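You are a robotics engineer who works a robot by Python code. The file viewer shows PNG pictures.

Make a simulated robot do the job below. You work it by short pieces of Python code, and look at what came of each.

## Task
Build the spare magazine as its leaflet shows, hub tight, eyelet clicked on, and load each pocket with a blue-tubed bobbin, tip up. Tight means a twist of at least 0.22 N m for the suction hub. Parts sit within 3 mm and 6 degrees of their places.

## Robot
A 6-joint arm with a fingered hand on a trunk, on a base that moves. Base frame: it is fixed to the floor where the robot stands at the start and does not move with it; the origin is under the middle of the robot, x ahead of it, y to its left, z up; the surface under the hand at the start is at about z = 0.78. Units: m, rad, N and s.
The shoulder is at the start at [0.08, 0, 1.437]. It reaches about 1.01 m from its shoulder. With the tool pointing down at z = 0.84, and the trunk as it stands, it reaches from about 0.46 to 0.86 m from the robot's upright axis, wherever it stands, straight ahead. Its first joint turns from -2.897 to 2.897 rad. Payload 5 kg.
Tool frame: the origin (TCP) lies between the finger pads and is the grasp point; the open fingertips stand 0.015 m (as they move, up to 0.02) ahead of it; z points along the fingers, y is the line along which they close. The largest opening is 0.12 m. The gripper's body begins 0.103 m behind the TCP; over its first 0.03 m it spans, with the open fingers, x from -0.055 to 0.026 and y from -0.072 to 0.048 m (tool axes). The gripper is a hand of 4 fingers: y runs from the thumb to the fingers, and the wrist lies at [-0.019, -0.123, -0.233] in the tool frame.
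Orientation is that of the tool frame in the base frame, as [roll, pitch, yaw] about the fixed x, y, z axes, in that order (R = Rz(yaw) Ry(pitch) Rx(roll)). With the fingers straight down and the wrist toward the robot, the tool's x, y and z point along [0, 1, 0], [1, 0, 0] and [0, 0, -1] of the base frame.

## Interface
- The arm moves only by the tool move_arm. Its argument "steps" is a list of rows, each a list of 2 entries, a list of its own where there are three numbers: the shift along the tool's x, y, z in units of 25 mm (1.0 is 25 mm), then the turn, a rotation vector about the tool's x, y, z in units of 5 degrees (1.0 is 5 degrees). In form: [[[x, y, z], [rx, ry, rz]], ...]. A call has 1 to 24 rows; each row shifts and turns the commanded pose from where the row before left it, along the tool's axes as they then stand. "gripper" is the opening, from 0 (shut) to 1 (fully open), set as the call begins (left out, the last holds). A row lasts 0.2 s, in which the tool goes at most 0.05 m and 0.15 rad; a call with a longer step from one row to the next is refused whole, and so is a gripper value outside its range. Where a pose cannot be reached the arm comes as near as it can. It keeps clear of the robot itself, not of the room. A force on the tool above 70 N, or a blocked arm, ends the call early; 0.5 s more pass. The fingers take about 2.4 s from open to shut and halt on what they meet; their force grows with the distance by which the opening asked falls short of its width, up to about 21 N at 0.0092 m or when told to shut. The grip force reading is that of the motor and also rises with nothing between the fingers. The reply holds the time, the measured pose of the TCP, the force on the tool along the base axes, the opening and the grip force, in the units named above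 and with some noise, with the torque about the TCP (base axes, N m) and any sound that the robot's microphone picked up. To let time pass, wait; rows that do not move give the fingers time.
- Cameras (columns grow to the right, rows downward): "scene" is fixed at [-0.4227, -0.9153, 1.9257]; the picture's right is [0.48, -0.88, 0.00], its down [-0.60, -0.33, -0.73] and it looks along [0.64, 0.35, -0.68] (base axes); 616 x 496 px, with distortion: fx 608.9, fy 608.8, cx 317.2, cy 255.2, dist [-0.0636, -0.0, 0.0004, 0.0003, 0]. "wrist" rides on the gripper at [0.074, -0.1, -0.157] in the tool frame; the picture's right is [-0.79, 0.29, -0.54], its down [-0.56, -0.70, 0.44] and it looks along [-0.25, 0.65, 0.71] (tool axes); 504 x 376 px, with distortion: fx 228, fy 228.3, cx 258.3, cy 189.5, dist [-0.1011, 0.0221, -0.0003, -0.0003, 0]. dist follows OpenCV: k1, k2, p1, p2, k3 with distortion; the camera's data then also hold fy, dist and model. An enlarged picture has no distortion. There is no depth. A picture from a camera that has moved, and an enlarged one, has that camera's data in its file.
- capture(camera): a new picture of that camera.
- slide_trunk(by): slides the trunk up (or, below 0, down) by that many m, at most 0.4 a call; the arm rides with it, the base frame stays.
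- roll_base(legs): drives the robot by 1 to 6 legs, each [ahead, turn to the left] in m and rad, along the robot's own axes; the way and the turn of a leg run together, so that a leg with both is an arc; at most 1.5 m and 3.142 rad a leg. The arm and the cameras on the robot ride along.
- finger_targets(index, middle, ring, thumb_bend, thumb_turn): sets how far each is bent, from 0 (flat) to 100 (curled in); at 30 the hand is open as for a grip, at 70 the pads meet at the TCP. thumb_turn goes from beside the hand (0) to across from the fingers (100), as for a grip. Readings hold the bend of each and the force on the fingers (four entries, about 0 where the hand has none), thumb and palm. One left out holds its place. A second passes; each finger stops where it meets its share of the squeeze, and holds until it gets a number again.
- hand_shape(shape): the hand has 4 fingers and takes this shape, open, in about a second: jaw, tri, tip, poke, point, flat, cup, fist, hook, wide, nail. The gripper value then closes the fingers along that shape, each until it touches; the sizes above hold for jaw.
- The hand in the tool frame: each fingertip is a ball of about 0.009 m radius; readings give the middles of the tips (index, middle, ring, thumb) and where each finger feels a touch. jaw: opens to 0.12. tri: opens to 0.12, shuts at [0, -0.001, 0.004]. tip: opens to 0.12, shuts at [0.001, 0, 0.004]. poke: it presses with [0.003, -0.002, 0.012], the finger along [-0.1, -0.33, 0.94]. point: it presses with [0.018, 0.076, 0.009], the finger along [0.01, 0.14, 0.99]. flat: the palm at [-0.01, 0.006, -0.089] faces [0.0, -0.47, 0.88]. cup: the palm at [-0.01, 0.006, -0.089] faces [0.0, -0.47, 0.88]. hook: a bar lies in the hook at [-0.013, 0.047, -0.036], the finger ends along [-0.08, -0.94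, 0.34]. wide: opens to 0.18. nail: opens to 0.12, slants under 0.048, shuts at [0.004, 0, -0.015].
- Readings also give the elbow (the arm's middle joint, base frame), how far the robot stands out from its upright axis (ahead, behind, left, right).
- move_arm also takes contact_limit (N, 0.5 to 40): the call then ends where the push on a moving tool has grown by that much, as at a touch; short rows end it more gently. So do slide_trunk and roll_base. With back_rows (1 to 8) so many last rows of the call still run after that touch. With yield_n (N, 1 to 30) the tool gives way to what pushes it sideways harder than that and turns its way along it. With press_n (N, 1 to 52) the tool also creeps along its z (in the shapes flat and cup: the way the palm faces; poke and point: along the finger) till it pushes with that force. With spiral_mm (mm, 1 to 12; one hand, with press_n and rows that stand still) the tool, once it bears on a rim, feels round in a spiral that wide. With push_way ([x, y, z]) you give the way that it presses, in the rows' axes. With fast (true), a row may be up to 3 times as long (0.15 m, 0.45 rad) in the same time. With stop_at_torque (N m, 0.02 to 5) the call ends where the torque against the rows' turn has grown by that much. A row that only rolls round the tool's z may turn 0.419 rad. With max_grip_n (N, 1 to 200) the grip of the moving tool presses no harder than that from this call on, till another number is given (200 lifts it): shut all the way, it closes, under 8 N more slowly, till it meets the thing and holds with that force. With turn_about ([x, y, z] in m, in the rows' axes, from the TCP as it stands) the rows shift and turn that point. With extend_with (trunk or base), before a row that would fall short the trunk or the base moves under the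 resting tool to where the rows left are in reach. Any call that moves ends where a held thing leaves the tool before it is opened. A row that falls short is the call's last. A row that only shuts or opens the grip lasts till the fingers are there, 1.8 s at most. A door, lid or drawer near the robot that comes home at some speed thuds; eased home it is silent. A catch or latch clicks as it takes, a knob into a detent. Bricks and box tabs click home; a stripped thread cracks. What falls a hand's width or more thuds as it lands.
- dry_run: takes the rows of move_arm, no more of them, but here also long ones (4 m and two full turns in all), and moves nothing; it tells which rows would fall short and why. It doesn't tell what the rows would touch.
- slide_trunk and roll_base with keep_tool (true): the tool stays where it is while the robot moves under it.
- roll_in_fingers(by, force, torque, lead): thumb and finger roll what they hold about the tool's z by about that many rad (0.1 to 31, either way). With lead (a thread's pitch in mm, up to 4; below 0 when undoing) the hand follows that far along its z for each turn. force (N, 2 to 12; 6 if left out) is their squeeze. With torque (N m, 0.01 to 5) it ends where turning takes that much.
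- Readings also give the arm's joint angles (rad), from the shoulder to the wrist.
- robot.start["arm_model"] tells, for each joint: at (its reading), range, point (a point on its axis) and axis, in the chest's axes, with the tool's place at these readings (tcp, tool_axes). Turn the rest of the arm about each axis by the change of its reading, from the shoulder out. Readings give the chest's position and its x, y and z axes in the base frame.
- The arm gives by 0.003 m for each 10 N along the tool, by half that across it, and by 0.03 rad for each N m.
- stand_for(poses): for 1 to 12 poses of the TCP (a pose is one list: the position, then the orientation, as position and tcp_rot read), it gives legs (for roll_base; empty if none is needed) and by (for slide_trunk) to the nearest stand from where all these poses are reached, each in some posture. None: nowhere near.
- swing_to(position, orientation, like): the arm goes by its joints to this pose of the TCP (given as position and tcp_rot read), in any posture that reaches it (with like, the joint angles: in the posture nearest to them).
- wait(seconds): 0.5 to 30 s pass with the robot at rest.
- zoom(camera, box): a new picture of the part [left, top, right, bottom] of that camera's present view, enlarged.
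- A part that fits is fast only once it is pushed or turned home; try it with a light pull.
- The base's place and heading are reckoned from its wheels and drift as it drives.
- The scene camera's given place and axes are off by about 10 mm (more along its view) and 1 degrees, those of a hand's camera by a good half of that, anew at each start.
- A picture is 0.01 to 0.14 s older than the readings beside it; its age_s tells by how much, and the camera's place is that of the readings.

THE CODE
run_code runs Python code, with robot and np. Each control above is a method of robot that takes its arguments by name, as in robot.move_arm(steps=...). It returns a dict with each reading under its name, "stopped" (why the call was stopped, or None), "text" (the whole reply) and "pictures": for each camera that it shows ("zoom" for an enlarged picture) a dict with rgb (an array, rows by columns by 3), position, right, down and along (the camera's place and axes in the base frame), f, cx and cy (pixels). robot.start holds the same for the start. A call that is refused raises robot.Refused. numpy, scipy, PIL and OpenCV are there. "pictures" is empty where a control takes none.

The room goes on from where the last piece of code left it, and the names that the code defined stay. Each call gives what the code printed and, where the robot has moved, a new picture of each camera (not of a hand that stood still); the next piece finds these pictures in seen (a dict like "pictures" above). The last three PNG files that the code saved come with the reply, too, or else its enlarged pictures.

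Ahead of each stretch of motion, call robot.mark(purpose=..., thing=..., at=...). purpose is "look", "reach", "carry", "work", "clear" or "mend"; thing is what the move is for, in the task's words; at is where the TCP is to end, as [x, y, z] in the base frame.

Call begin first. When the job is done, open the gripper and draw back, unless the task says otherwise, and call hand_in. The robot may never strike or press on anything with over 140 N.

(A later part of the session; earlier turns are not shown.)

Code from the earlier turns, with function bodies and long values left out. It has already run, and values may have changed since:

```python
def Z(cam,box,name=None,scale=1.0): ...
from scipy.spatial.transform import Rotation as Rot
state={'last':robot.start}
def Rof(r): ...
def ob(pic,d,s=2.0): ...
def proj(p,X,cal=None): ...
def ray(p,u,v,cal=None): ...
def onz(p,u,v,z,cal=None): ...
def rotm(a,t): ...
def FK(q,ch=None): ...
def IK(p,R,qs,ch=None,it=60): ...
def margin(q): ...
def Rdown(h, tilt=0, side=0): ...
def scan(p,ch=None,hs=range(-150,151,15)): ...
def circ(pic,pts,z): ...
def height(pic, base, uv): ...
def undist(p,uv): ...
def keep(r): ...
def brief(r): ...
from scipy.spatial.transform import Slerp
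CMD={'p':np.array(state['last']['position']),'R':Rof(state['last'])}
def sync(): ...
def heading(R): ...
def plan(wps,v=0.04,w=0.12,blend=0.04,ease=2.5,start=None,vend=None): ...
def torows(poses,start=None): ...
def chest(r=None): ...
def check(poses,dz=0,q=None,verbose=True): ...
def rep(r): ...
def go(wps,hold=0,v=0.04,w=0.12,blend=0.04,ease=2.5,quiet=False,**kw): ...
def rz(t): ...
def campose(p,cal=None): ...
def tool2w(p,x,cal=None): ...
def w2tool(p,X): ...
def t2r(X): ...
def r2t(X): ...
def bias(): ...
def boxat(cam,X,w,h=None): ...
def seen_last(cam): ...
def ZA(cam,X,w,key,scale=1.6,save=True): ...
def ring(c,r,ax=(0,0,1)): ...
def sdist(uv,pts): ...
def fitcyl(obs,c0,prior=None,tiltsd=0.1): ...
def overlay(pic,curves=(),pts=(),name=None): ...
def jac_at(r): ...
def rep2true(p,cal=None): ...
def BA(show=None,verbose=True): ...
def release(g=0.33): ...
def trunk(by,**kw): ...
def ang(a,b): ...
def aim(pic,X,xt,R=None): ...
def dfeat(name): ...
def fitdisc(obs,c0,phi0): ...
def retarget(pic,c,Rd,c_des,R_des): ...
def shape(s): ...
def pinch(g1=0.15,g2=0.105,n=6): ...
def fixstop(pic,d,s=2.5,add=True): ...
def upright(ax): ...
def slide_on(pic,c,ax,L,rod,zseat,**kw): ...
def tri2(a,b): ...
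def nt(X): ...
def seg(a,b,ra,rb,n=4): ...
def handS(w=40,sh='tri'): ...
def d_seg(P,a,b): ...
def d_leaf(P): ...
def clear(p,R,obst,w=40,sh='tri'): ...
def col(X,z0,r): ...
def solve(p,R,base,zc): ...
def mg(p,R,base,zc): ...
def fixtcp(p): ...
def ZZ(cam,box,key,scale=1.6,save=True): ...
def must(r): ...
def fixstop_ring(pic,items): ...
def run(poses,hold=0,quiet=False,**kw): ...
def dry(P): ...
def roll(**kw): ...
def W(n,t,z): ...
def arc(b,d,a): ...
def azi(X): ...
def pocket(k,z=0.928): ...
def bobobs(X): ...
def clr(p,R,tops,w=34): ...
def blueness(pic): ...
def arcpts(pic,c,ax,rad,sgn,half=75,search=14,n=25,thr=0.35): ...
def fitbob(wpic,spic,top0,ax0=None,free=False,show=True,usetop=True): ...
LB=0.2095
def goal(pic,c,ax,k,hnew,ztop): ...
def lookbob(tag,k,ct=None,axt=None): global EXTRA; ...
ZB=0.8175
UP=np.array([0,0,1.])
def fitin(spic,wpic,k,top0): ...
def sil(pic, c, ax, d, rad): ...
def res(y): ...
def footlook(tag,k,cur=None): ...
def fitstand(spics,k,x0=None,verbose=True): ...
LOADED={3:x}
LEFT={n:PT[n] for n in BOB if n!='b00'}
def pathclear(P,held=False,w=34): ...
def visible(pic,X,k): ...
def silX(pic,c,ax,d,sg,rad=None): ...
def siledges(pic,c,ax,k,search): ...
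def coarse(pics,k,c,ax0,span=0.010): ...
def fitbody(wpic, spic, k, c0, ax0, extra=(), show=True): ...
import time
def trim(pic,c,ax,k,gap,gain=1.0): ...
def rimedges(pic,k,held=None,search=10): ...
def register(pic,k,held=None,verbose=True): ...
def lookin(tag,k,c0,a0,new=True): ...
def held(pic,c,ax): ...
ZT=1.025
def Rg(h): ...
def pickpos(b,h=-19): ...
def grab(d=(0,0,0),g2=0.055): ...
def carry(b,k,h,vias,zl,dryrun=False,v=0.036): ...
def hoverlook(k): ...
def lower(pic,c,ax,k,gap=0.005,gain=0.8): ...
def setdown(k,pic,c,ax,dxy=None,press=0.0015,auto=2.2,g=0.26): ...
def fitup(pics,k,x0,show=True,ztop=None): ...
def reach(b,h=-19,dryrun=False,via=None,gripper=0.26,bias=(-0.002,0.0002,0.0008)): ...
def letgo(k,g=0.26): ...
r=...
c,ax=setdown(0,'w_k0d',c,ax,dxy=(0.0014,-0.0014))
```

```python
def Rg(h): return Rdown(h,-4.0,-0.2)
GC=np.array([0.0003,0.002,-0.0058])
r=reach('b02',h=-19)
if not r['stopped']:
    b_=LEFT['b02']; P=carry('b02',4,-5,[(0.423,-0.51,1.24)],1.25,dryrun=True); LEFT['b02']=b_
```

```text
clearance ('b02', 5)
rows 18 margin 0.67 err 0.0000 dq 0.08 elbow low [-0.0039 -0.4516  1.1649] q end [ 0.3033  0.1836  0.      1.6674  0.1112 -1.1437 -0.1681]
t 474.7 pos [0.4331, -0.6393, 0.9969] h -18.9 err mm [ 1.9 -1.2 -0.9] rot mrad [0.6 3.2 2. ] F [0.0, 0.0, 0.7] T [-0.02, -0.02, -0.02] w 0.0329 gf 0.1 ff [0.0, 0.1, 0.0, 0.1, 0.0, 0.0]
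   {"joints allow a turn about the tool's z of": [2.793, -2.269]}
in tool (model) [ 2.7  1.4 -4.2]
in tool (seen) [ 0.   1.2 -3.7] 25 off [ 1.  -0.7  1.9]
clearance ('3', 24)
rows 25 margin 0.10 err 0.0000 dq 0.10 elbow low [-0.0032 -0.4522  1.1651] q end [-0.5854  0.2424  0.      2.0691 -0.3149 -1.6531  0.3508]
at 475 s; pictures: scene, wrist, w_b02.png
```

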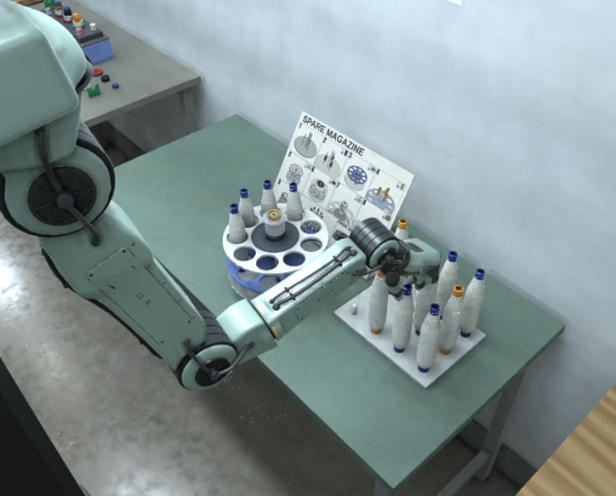

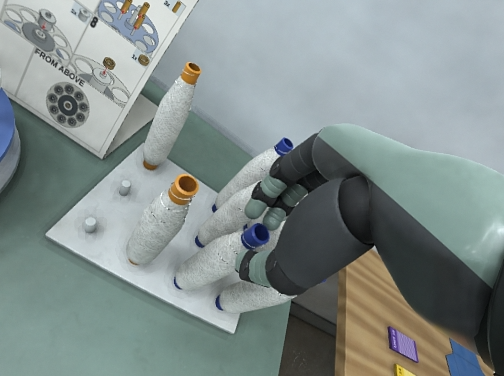

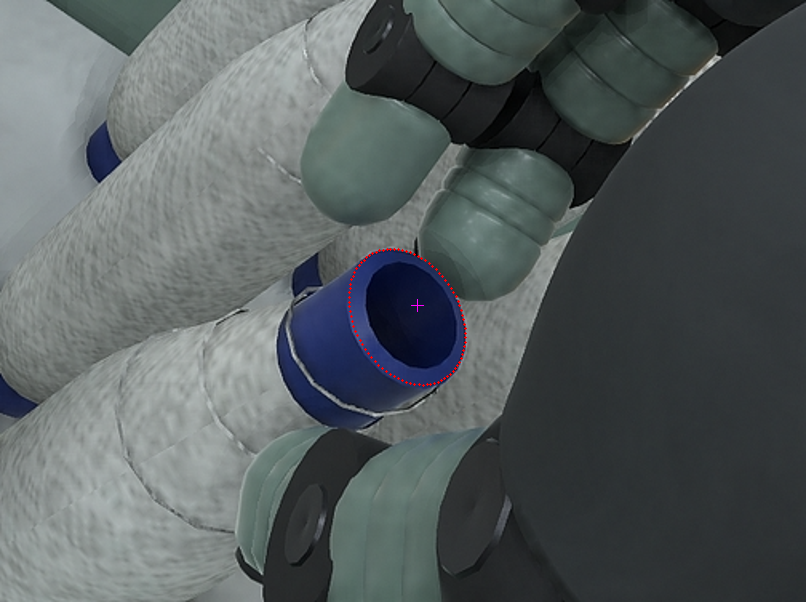

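```python
r=grab((0.0005,-0.0005,0.0016))
if r['finger forces'][4]>2.5:
    r=carry('b02',4,-5,[(0.423,-0.51,1.24)],1.25,v=0.039)
    c,ax=hoverlook(4)
```

```text
t 475.6 pos [0.4342, -0.639, 0.995] h -19.0 err mm [ 3.2 -1.5 -1.2] rot mrad [-0.7  2.6  0.1] F [0.1, 1.0, 0.5] T [-0.01, -0.01, 0.02] w 0.0202 gf 1.5 ff [0.1, 0.0, 0.1, 0.0, 0.1, 0.0]
   {"joints allow a turn about the tool's z of": [2.793, -2.269]}
t 477.1 pos [0.4342, -0.639, 0.9949] h -19.0 err mm [ 3.2 -1.5 -1.3] rot mrad [-1.   4.8 -1. ] F [-1.1, -0.3, -0.1] T [-0.03, 0.0, -0.01] w 0.0147 gf 4.3 ff [1.0, 1.5, 0.0, 0.0, 2.5, 0.0]
   {'mean force': [0.05, -0.1, 0.12], 'touch': [[0.0066, 0.007, 0.0038], [-0.0076, 0.0082, 0.0036], None, [-0.0012, -0.0088, 0.0037]], "joints allow a turn about the tool's z of": [2.793, -2.269]}
t 477.8 pos [0.4342, -0.639, 0.9948] h -19.0 err mm [ 3.2 -1.5 -1.4] rot mrad [-1.   4.8 -1. ] F [0.1, -0.1, -0.7] T [-0.04, -0.03, -0.01] w 0.0149 gf 4.6 ff [1.2, 1.5, 0.0, 0.0, 2.7, 0.0]
   {'mean force': [-0.05, 0.27, 0.47], 'touch': [[0.0066, 0.0073, 0.0034], [-0.0062, 0.0075, 0.0043], None, [-0.0016, -0.0088, 0.0036]], "joints allow a turn about the tool's z of": [2.793, -2.269]}
[[0.011, 0.014, 0.0035], [-0.0111, 0.0149, 0.004], [-0.033, -0.0061, -0.075], [0.0002, -0.0172, 0.0034]]
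clearance ('3', 24)
rows 23 margin 0.10 err 0.0000 dq 0.11 elbow low [-0.0037 -0.4518  1.1649] q end [-0.5854  0.2423  0.      2.0694 -0.315  -1.6532  0.3507]
t 482.8 pos [0.4178, -0.2321, 1.1484] h -4.9 err mm [ 0.8  0.5 -0.7] rot mrad [3.7 1.9 1.7] F [0.9, 0.2, -1.0] T [-0.02, 0.01, 0.0] w 0.0099 gf 5.9 ff [2.6, 2.4, 0.0, 0.0, 4.6, 0.0]
   {'touch': [[0.0083, 0.007, 0.0054], [-0.006, 0.0091, 0.0038], None, [-0.001, -0.0077, 0.004]], "joints allow a turn about the tool's z of": [0.873, -1.745]}
[[0.0115, 0.0127, 0.0052], [-0.0111, 0.0149, 0.004], [-0.0325, -0.0046, -0.0781], [-0.0008, -0.0159, 0.0043]]
reg w_k4 119 [-0.4 -0.9 -1.4 -0.8  1.3  4.4] med 0.3
reg s_k4 147 [-1.8 -2.5] med 0.5
top off [  0.   -0.2 125.5] foot off [  6.8  -3.2 125.6] tool [ 0.8  0.8 -5.2] [ -1.7  -6.7 204.1] r 0.0207 [(25, 25), (19, 8)] med 0.3
at 483 s; pictures: scene, wrist, w_k4.png, s_k4.png
```

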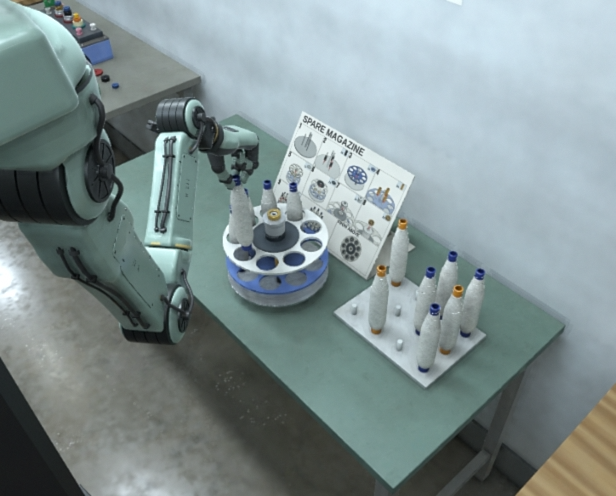

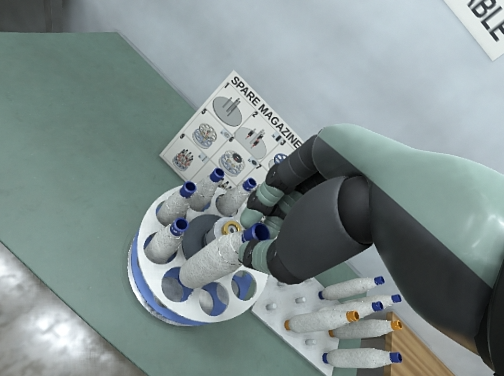

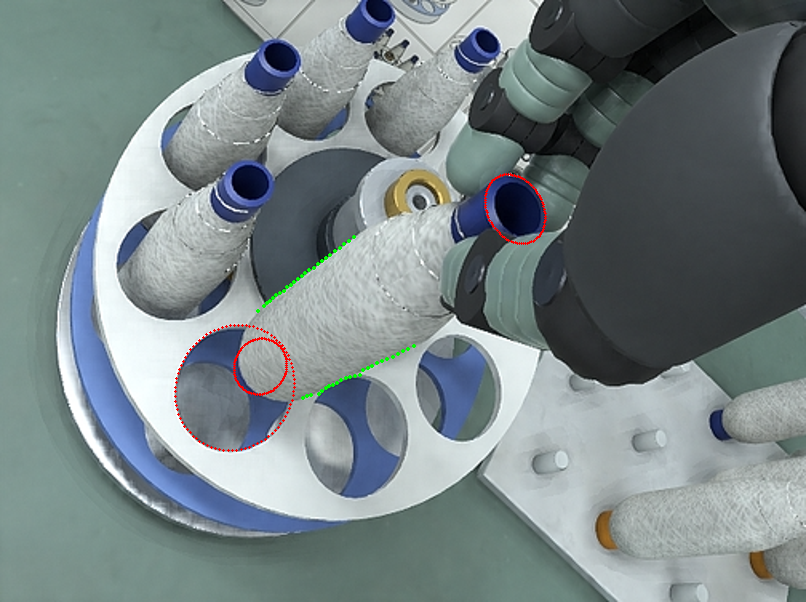

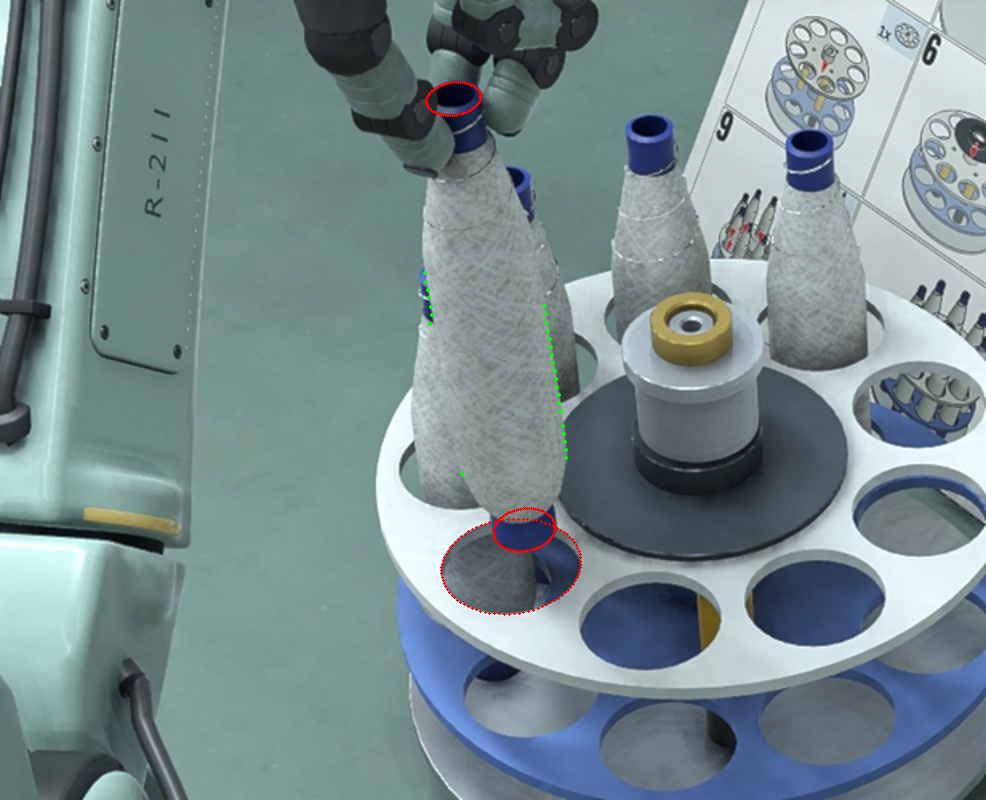

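```python
c,ax=lower('w_k4',c,ax,4,gap=0.0045,gain=0.9)
```

```text
t 485.2 pos [0.4183, -0.2326, 1.03] h -4.9 err mm [ 2.2 -0.6  3.9] rot mrad [-0.6 -8.7  1.7] F [-0.6, -1.1, 8.5] T [-0.01, 0.0, -0.03] w 0.0094 gf 5.8 ff [3.1, 4.1, 0.1, 0.0, 6.6, 0.0]
   {'touch': [[0.0074, 0.007, 0.0047], [-0.0058, 0.0092, 0.0055], None, [-0.0019, -0.0079, 0.0043]], "joints allow a turn about the tool's z of": [1.396, -2.443]}
[[0.0126, 0.0114, 0.0057], [-0.011, 0.0144, 0.005], [-0.0325, -0.0046, -0.0781], [-0.0004, -0.0159, 0.0024]] gap by height 10.5
reg w_k4d 54 [-0.3 -1.1 -1.  -0.7  0.3  3.5] med 0.3
reg s_k4d 101 [-2.2 -3. ] med 0.8
top off [ 0.5 -1.2  9.1] foot off [-3.1  8.   9.3] tool [ 0.2  1.6 -5.8] [  7.7 -13.4 203. ] r 0.0206 [(10, 12), (11, 18)] med 0.5
foot if unchanged in the grip [ 2.9 -1.9  8.4]
at 485 s; pictures: scene, wrist, w_k4d.png, s_k4d.png
```

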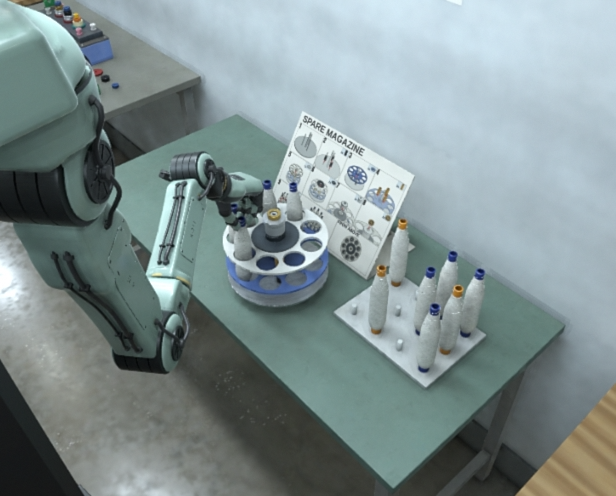

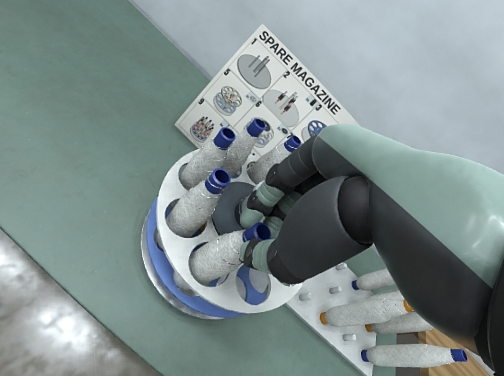

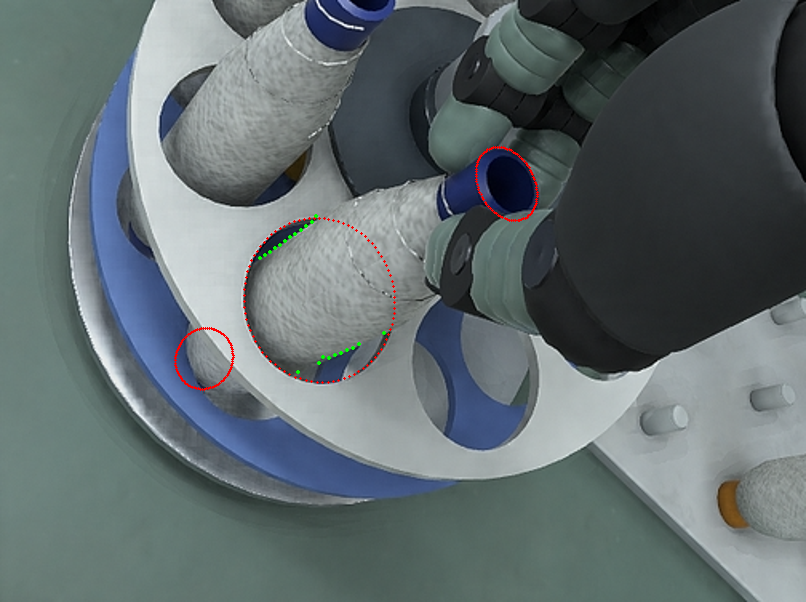

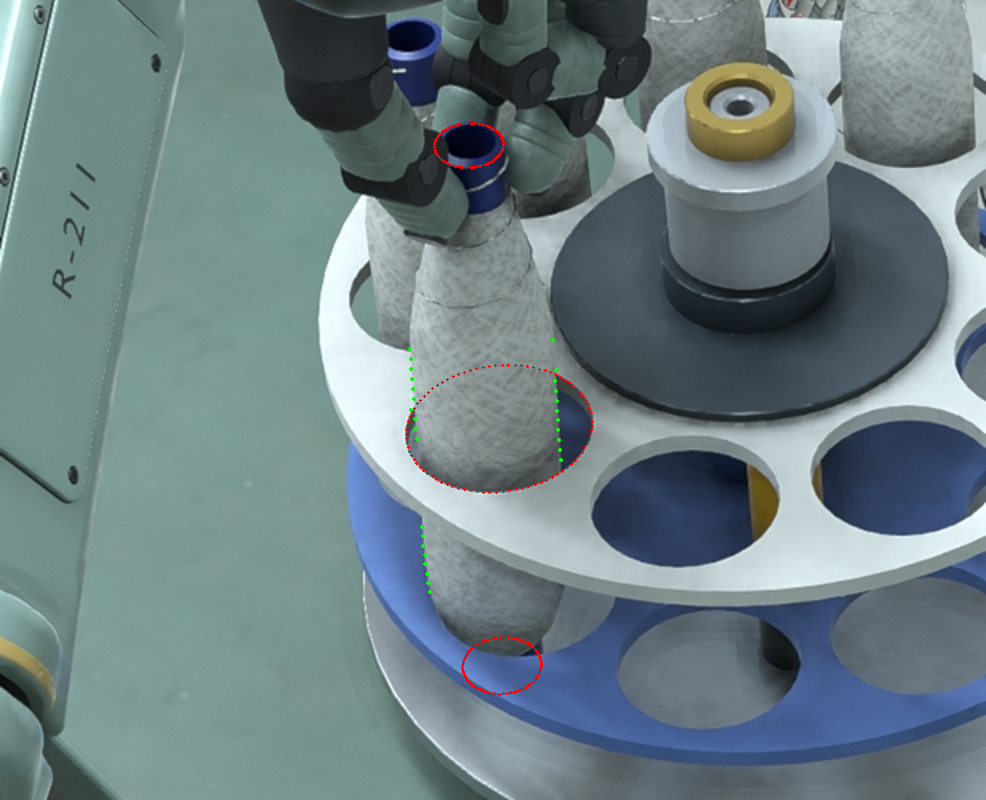

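```python
robot.mark(purpose='mend',thing='blue-tubed bobbin',at=(CMD['p']+[0,0,0.007]).tolist())
H=held('w_k4d',c,ax)
a=UP+(ax-UP)*0.8; a/=np.linalg.norm(a); Rd=upright(a)
R1=Rd@CMD['R']; p=CMD['p'].copy(); p1=p+[0.0005,0.0005,0.0075]
r=go([(p+[0,0,0.005],None),(p1,R1)],v=0.003,w=0.015,blend=0.001,ease=0.8,hold=2); print(r['fingertips'])
c,ax=lookin('k4d',4,H,None)
c0,a0=H('w_k4d'); print('foot if unchanged in the grip',np.round((c0-a0*LB-pocket(4,ZB))*1e3,1))
```

```text
t 486.7 pos [0.4173, -0.2312, 1.033] h -4.9 err mm [ 0.7  0.3 -0.6] rot mrad [4.2 1.8 0.9] F [-0.1, -0.6, 0.0] T [0.0, 0.02, -0.02] w 0.0099 gf 6.0 ff [3.0, 3.8, 0.0, 0.0, 5.3, 0.1]
   {'mean force': [0.27, 0.4, -0.93], 'touch': [[0.0066, 0.0066, 0.0054], [-0.0041, 0.0091, 0.0052], None, [-0.0025, -0.0081, 0.0043]], "joints allow a turn about the tool's z of": [1.396, -2.269]}
[[0.0106, 0.0124, 0.0053], [-0.011, 0.0144, 0.005], [-0.0325, -0.0046, -0.0781], [-0.0004, -0.0159, 0.0024]]
reg w_k4d 55 [ 0.7 -1.3 -1.2 -0.4  0.   3.6] med 0.1
reg s_k4d 101 [-2.1 -3.1] med 0.8
top off [ 0.9  0.3 10.7] foot off [ 0.7  1.6 10.7] tool [ 0.4  1.1 -5.1] [  6.7 -10.6 203.9] r 0.0206 [(11, 14), (8, 18)] med 0.3
foot if unchanged in the grip [-2.1  2.8 11.5]
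at 487 s; pictures: scene, wrist, w_k4d.png, s_k4d.png
```

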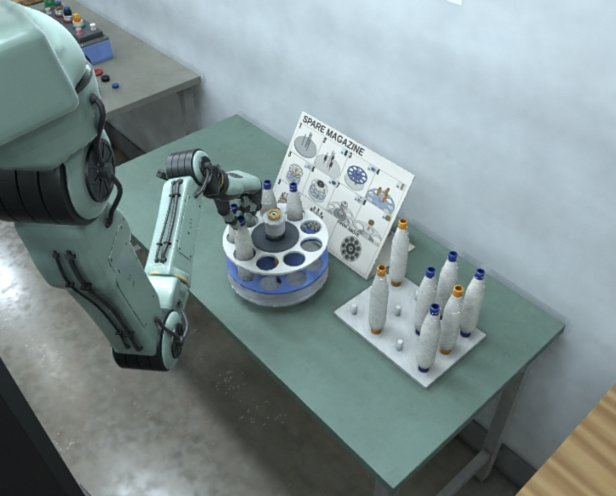

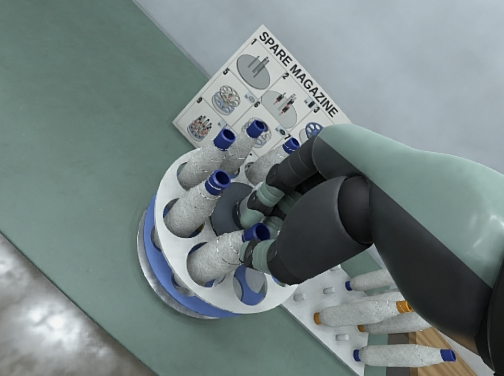

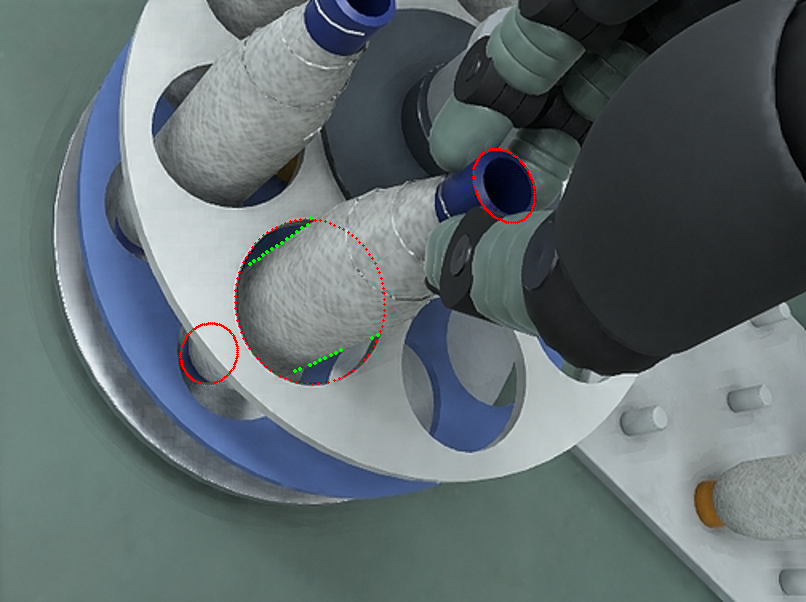

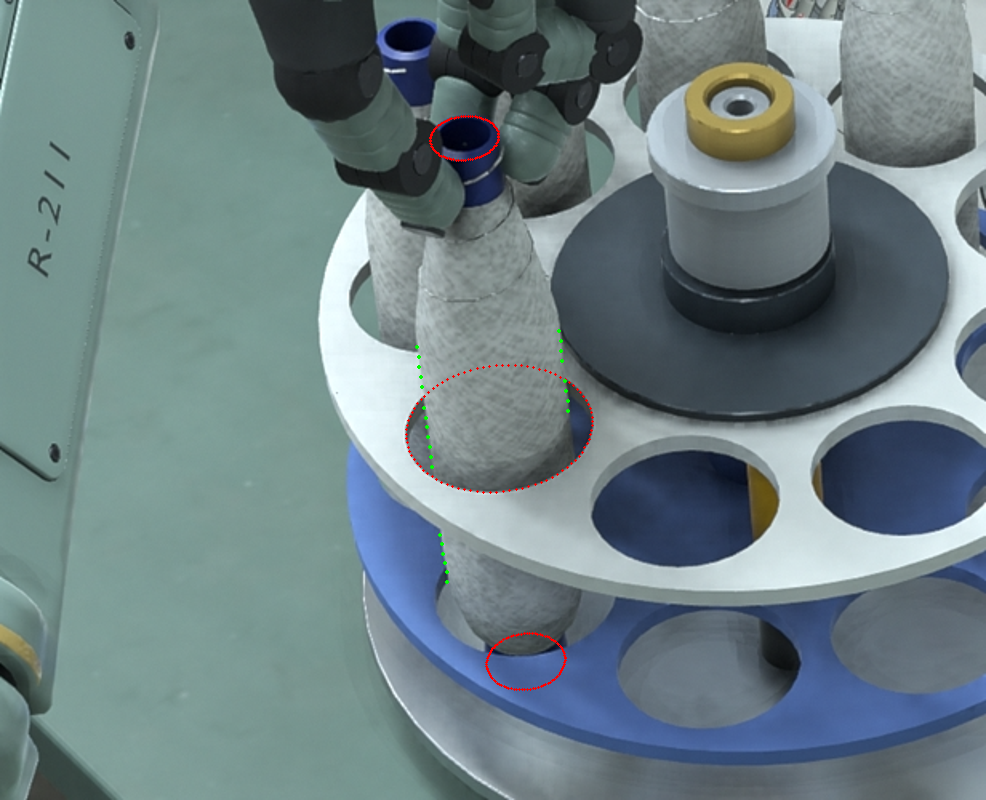

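```python
def setdown(k,pic,c,ax,dxy=None,press=0.0015,auto=2.2,g=0.26,rot=0.0):
    foot=c-ax*LB; d=(pocket(k)-foot)[:2] if dxy is None else np.array(dxy)
    gap=0.65*(c[2]-ZT)+0.35*(state['last']['position'][2]-state['zp']-0.0247)
    d=np.r_[d,0]*(np.linalg.norm(d)>0.0007); H=held(pic,c,ax)
    p=CMD['p'].copy(); R=CMD['R']; tot=max(gap,0)+press
    # share of the foot's correction that is made by turning about the top
    R1=Rot.from_rotvec(np.array([d[1],-d[0],0])*rot/0.204).as_matrix()@R; d=d*(1-rot); sl=Slerp([0,1],Rot.from_matrix([R,R1]))
    zs=[tot]
    for st in (0.0015,0.0015,0.0018,0.0022)+(0.0028,)*8:
        if zs[0]-st<0.0006: break
        zs.insert(0,zs[0]-st)
    m=2 if len(zs)<5 else 3
    P=[(p+d*min(1,(i+1)/m)-[0,0,z],sl(min(1,(i+1)/m)).as_matrix()) for i,z in enumerate(zs)]
    robot.mark(purpose='carry',thing='blue-tubed bobbin',at=P[-1][0].tolist())
    r=run(P,hold=3); print(r['fingertips'])
    c,ax=lookin('k%dd'%k,k,H,None)
    off=np.linalg.norm((c-ax*LB-pocket(k))[:2])*1e3
    if (r['stopped'] and 'left the tool' not in r['stopped']) or r.get('mean force',[0,0,0])[2]<0.1 or off>auto or c[2]>ZT+0.002:
        print('holding on'); return c,ax
    return letgo(k,g)
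c,ax=setdown(4,'w_k4d',c,ax,dxy=(-0.0004,-0.0012))
```

```text
t 488.8 pos [0.4158, -0.2334, 1.0201] h -4.9 err mm [-0.4 -0.7  1. ] rot mrad [ 3.  -0.1  0.9] F [0.0, -0.2, 2.7] T [-0.01, 0.01, 0.01] w 0.0099 gf 5.9 ff [3.3, 3.9, 0.0, 0.0, 5.4, 0.0]
   {'mean force': [0.0, 0.11, 2.13], 'touch': [[0.0076, 0.0074, 0.0044], [-0.0047, 0.009, 0.005], None, [-0.0018, -0.0081, 0.0043]], "joints allow a turn about the tool's z of": [1.396, -2.443]}
[[0.0106, 0.0124, 0.0053], [-0.011, 0.0144, 0.005], [-0.0325, -0.0046, -0.0781], [-0.0004, -0.0159, 0.0024]]
reg w_k4d 51 [ 0.4 -2.1 -1.7 -0.5 -0.2  5.6] med 0.3
reg s_k4d 96 [-2.2 -3. ] med 0.6
top off [-1.  -1.8 -1.5] foot off [ 0.5 -1.8 -1.5] tool [ 0.2  1.2 -5.6] [  5.1  -9.5 203.6] r 0.0205 [(7, 14), (9, 13)] med 0.3
t 490.3 pos [0.4175, -0.2337, 1.0181] h -4.9 err mm [ 1.3 -1.  -1. ] rot mrad [2.2 2.  0.9] F [-0.1, -0.2, -0.4] T [-0.02, -0.02, 0.0] w 0.0308 gf 0.1 ff [0.0, 0.0, 0.0, 0.0, 0.0, 0.0]
   {'mean force': [-0.08, 0.13, 1.21], "joints allow a turn about the tool's z of": [1.396, -2.443]}
k 4 upright: off [ 0.4 -2.1] |2.1| top z 1.0253 [(9, 14), (10, 17)] [25, 24] med 0.4
at 490 s; pictures: scene, wrist, s_k4d.png, w_k4e.png, s_k4e.png
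```

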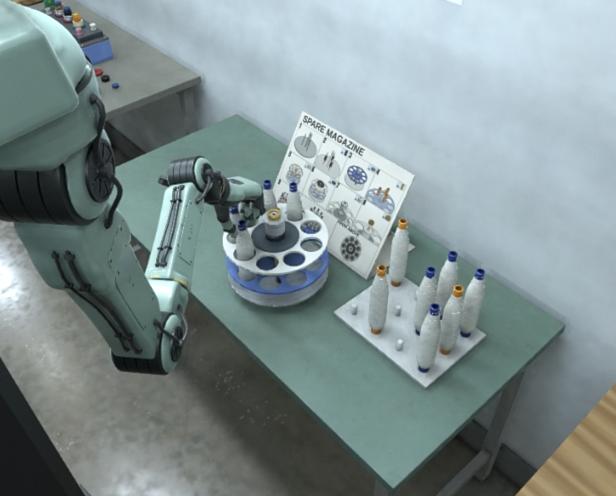

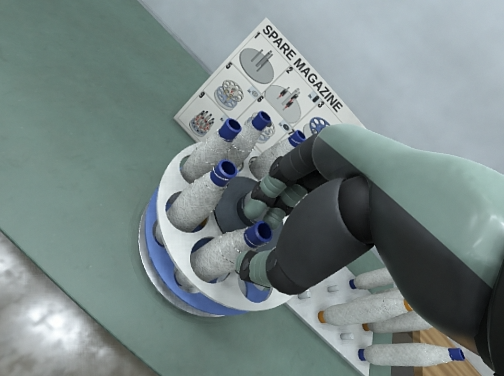

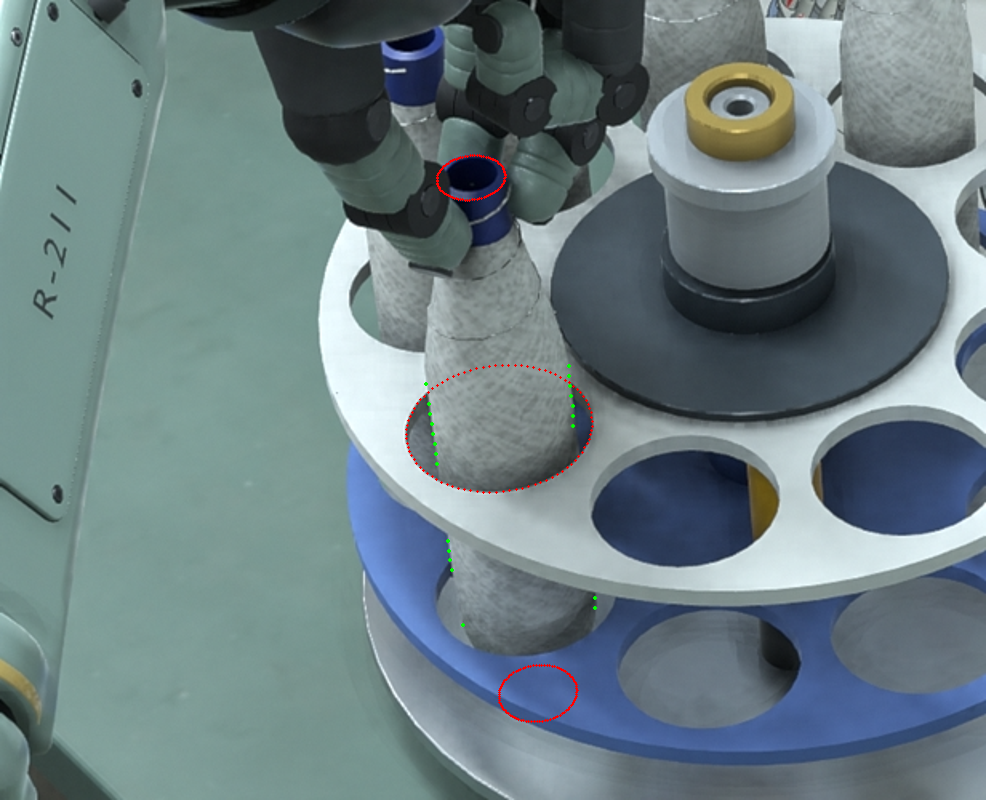

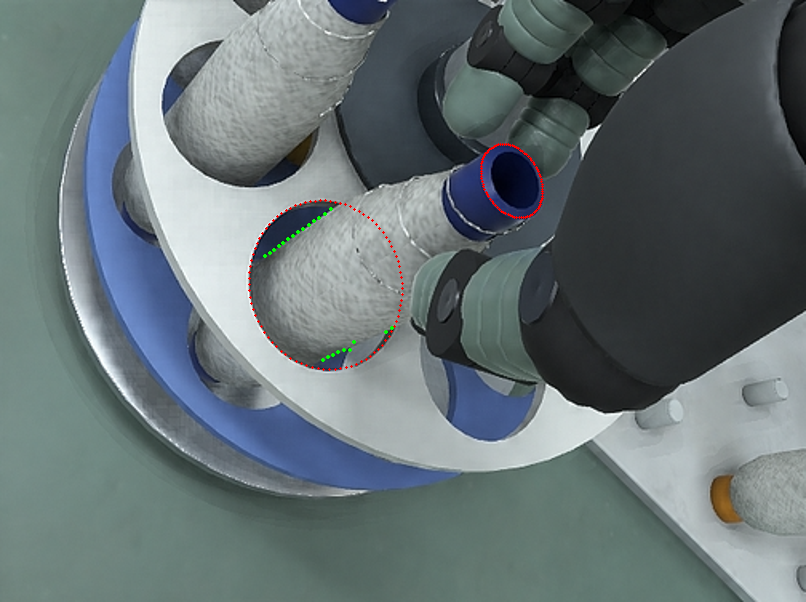

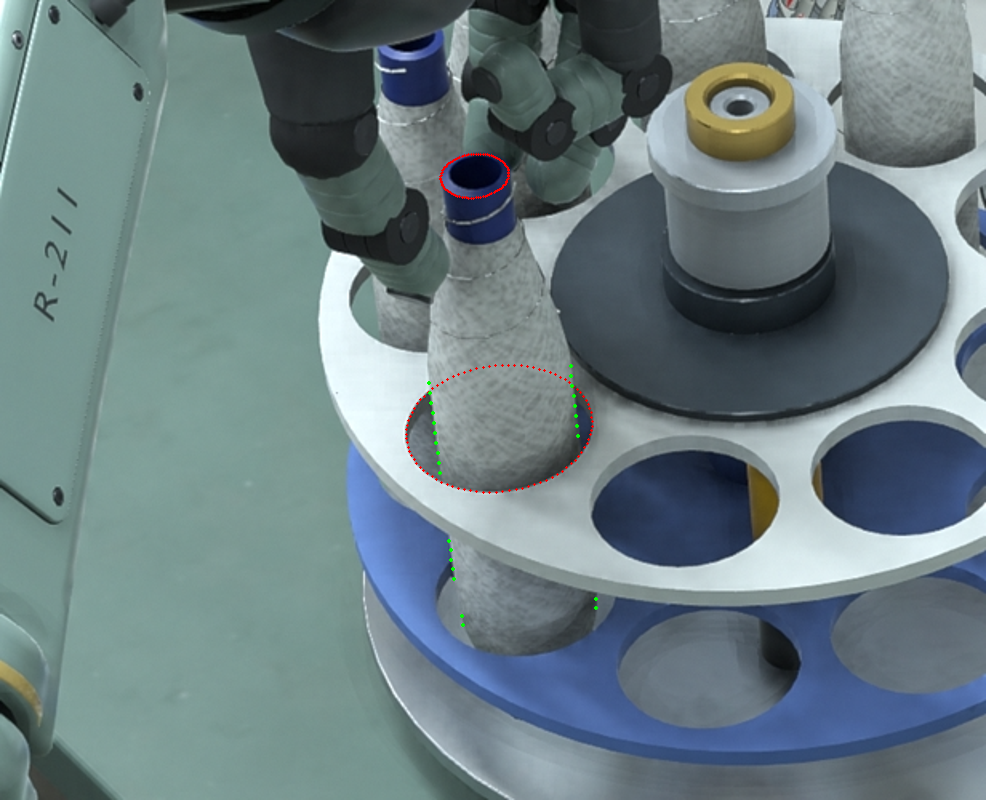

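```python
def Rg(h): return Rdown(h,-3.5,-0.4)
r=reach('b12',h=-19,bias=(-0.0018,0.0007,0.0))
if not r['stopped']:
    b_=LEFT['b12']; P=carry('b12',5,-5,[(0.535,-0.55,1.175)],1.17,dryrun=True); LEFT['b12']=b_
```

```text
clearance ('b12', 5)
rows 19 margin 0.53 err 0.0000 dq 0.08 elbow low [-0.0228 -0.3647  1.1585] q end [ 0.2787  0.3728  0.      1.3968  0.093  -1.0685 -0.151 ]
t 494.6 pos [0.5039, -0.6642, 0.9961] h -18.9 err mm [ 2.1 -1.4 -1. ] rot mrad [-0.8  7.1  2.2] F [0.3, 0.2, 0.5] T [0.0, 0.0, 0.01] w 0.0311 gf 0.0 ff [0.0, 0.1, 0.0, 0.0, 0.0, 0.1]
   {"joints allow a turn about the tool's z of": [1.92, -1.396]}
in tool (model) [ 0.8  1.3 -5.4]
in tool (seen) [ 0.5  1.4 -4.9] 25 off [ 0.3 -0.6  0.7]
clearance ('4', 20)
rows 21 margin 0.29 err 0.0000 dq 0.09 elbow low [ 0.0148 -0.3696  1.1676] q end [-0.4354  0.2066  0.      2.1262 -0.2218 -1.6537  0.237 ]
at 495 s; pictures: scene, wrist, w_b12.png
```

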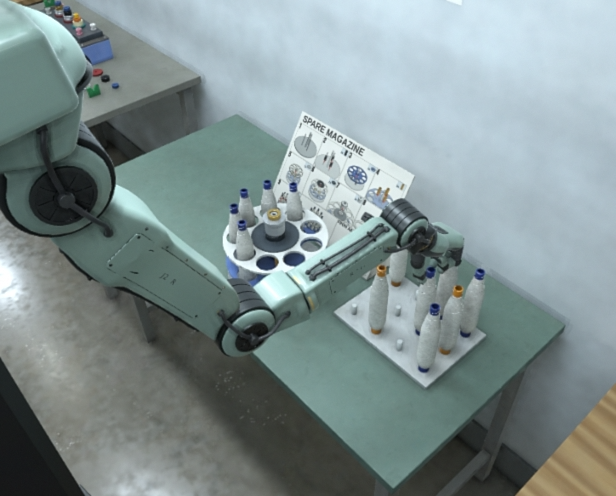

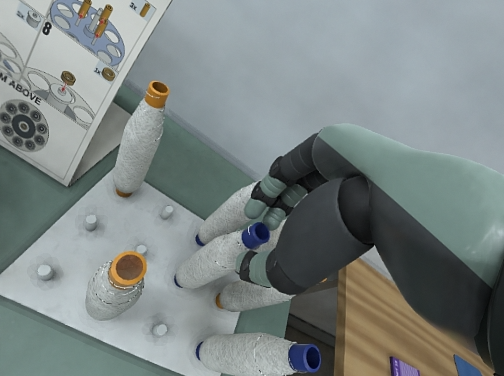

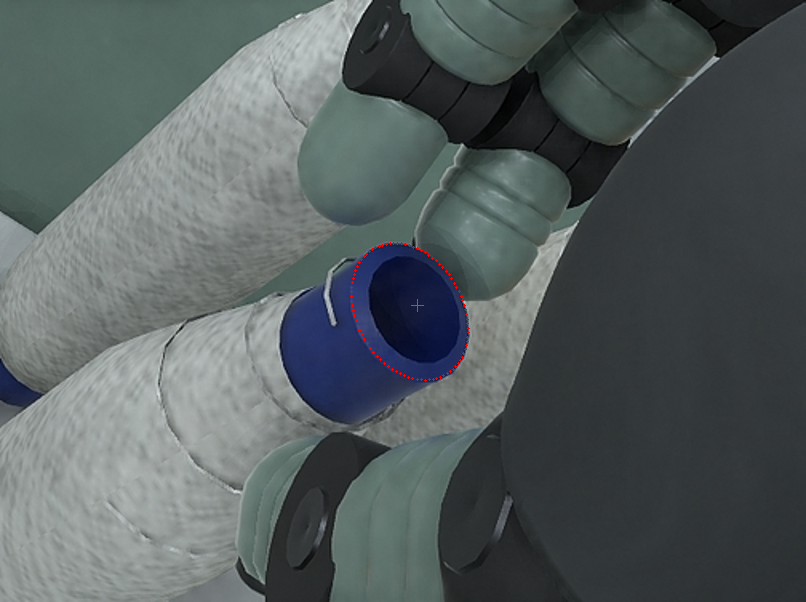

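```python
def grab(d=(0,0,0),g2=0.055,n=8):
    d=np.array(d,float); p=CMD['p']+CMD['R']@d
    r=run([(p,CMD['R'])] if np.linalg.norm(d)>0.0008 else [],hold=1,gripper=0.125,max_grip_n=n)
    r=run([],hold=4,gripper=g2,max_grip_n=n)
    if r['finger forces'][4]<2.5: r=run([],hold=3)
    print(r['fingertips']); state['zp']=r['position'][2]
    return r
r=grab()
if r['finger forces'][4]>2.5:
    r=carry('b12',5,-5,[(0.535,-0.55,1.175)],1.17)
    c,ax=hoverlook(5)
```

```text
t 496.1 pos [0.504, -0.664, 0.9966] h -18.9 err mm [ 2.2 -1.2 -0.5] rot mrad [-1.4  5.2  1.2] F [0.0, -0.2, 1.3] T [0.01, -0.05, -0.01] w 0.0149 gf 3.0 ff [0.7, 0.8, 0.0, 0.2, 0.9, 0.1]
   {'mean force': [-0.09, 0.04, 0.42], 'touch': [[0.0066, 0.0083, 0.0046], [-0.0045, 0.01, 0.0032], None, [-0.0018, -0.007, 0.0043]], "joints allow a turn about the tool's z of": [1.92, -1.396]}
t 497.4 pos [0.504, -0.664, 0.9963] h -18.9 err mm [ 2.2 -1.2 -0.8] rot mrad [-1.4  5.2  1.2] F [-0.3, 0.3, 0.9] T [0.01, 0.0, 0.0] w 0.0139 gf 5.6 ff [2.9, 1.8, 0.0, 0.0, 4.5, 0.0]
   {'mean force': [-0.04, -0.08, 0.28], 'touch': [[0.008, 0.0082, 0.0042], [-0.0054, 0.0092, 0.0043], None, [-0.0008, -0.0069, 0.0033]], "joints allow a turn about the tool's z of": [1.92, -1.396]}
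[[0.011, 0.014, 0.0038], [-0.0114, 0.0148, 0.004], [-0.0336, -0.0053, -0.0787], [-0.0005, -0.0153, 0.0031]]
clearance ('4', 20)
rows 21 margin 0.29 err 0.0000 dq 0.09 elbow low [ 0.0148 -0.3696  1.1676] q end [-0.4352  0.2066  0.      2.1262 -0.2216 -1.6537  0.2369]
t 502.0 pos [0.42, -0.2977, 1.1489] h -4.7 err mm [ 2.9 -0.9 -0.2] rot mrad [0.4 4.5 4.9] F [-0.3, 0.1, -1.3] T [0.0, 0.0, -0.01] w 0.012 gf 8.3 ff [3.5, 2.5, 0.0, 0.0, 5.2, 0.1]
   {'touch': [[0.0067, 0.0078, 0.0036], [-0.0066, 0.0088, 0.0043], None, [-0.0012, -0.0066, 0.0028]], "joints allow a turn about the tool's z of": [0.873, -1.571]}
[[0.01, 0.0145, 0.0043], [-0.0119, 0.0129, 0.0039], [-0.0336, -0.0053, -0.0787], [-0.0005, -0.0153, 0.0031]]
reg w_k5 104 [ 1.  -0.9 -1.2 -0.8  0.1  6. ] med 0.2
reg s_k5 146 [-1.5 -2.4] med 0.6
top off [  2.6  -0.1 125. ] foot off [  1.   -3.3 125. ] tool [ 1.   1.8 -4.4] [ -0.8 -11.6 204.7] r 0.0207 [(24, 25), (23, 26)] med 0.3
at 502 s; pictures: scene, wrist, w_k5.png, s_k5.png
```

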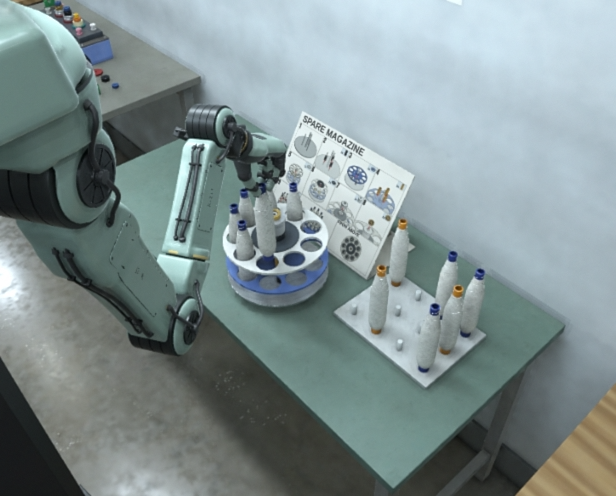

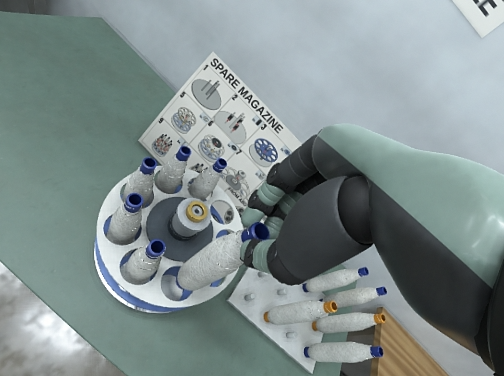

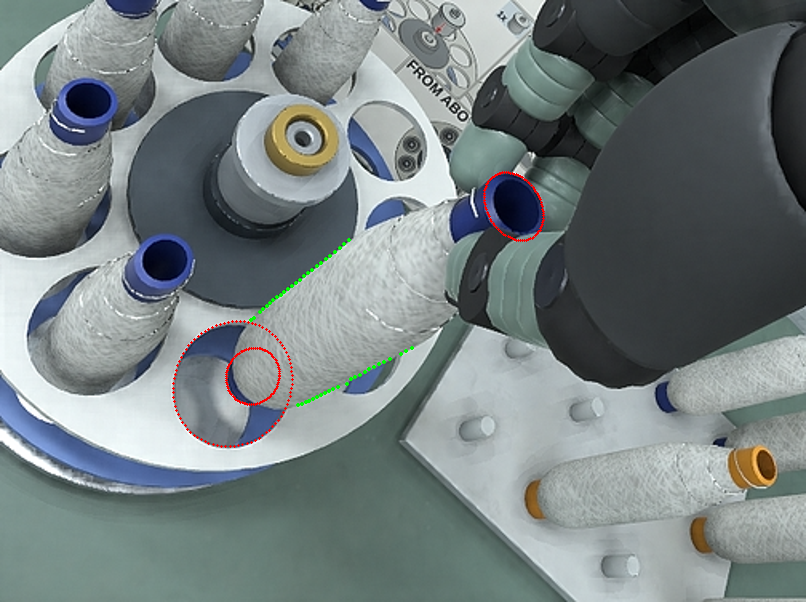

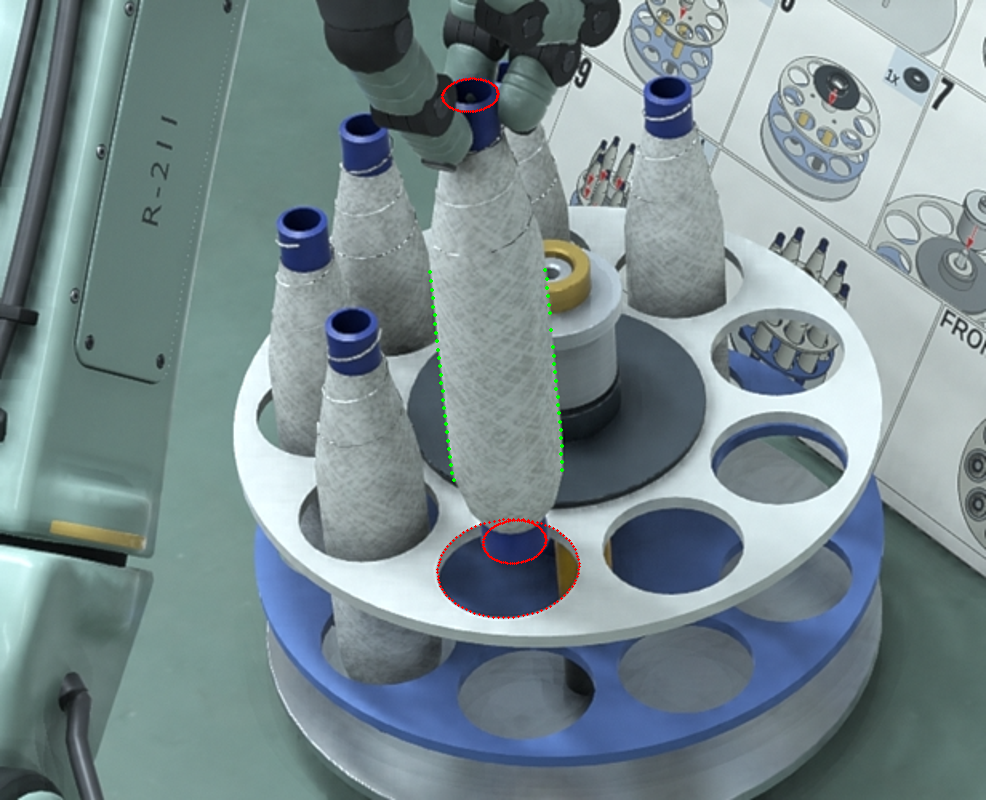

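```python
c,ax=lower('w_k5',c,ax,5,gap=0.0135,gain=0.8)
```

```text
t 504.2 pos [0.4173, -0.2965, 1.0342] h -4.8 err mm [ 2.4 -0.5 -1.4] rot mrad [ 5.5 -1.1  4.9] F [-0.1, 0.4, -0.7] T [0.01, 0.01, -0.03] w 0.0107 gf 8.2 ff [3.9, 2.6, 0.0, 0.0, 5.4, 0.0]
   {'touch': [[0.0067, 0.0077, 0.0031], [-0.0057, 0.0087, 0.0052], None, [-0.001, -0.0071, 0.004]], "joints allow a turn about the tool's z of": [1.396, -2.094]}
[[0.0113, 0.0127, 0.0045], [-0.0123, 0.0132, 0.0046], [-0.0336, -0.0053, -0.0787], [-0.0005, -0.0153, 0.0031]] gap by height 13.2
reg w_k5d 40 [-0.  -0.9 -1.5 -0.5  0.3  0.8] med 0.3
reg s_k5d 151 [-1.7 -2.5] med 0.8
top off [-0.1  0.2 11.8] foot off [-1.4  8.6 12. ] tool [ 1.   1.5 -4.3] [  7.3 -14.4 204.5] r 0.0206 [(16, 9), (18, 15)] med 0.5
foot if unchanged in the grip [ 0.8  0.4 11.9]
at 504 s; pictures: scene, wrist, w_k5d.png, s_k5d.png
```

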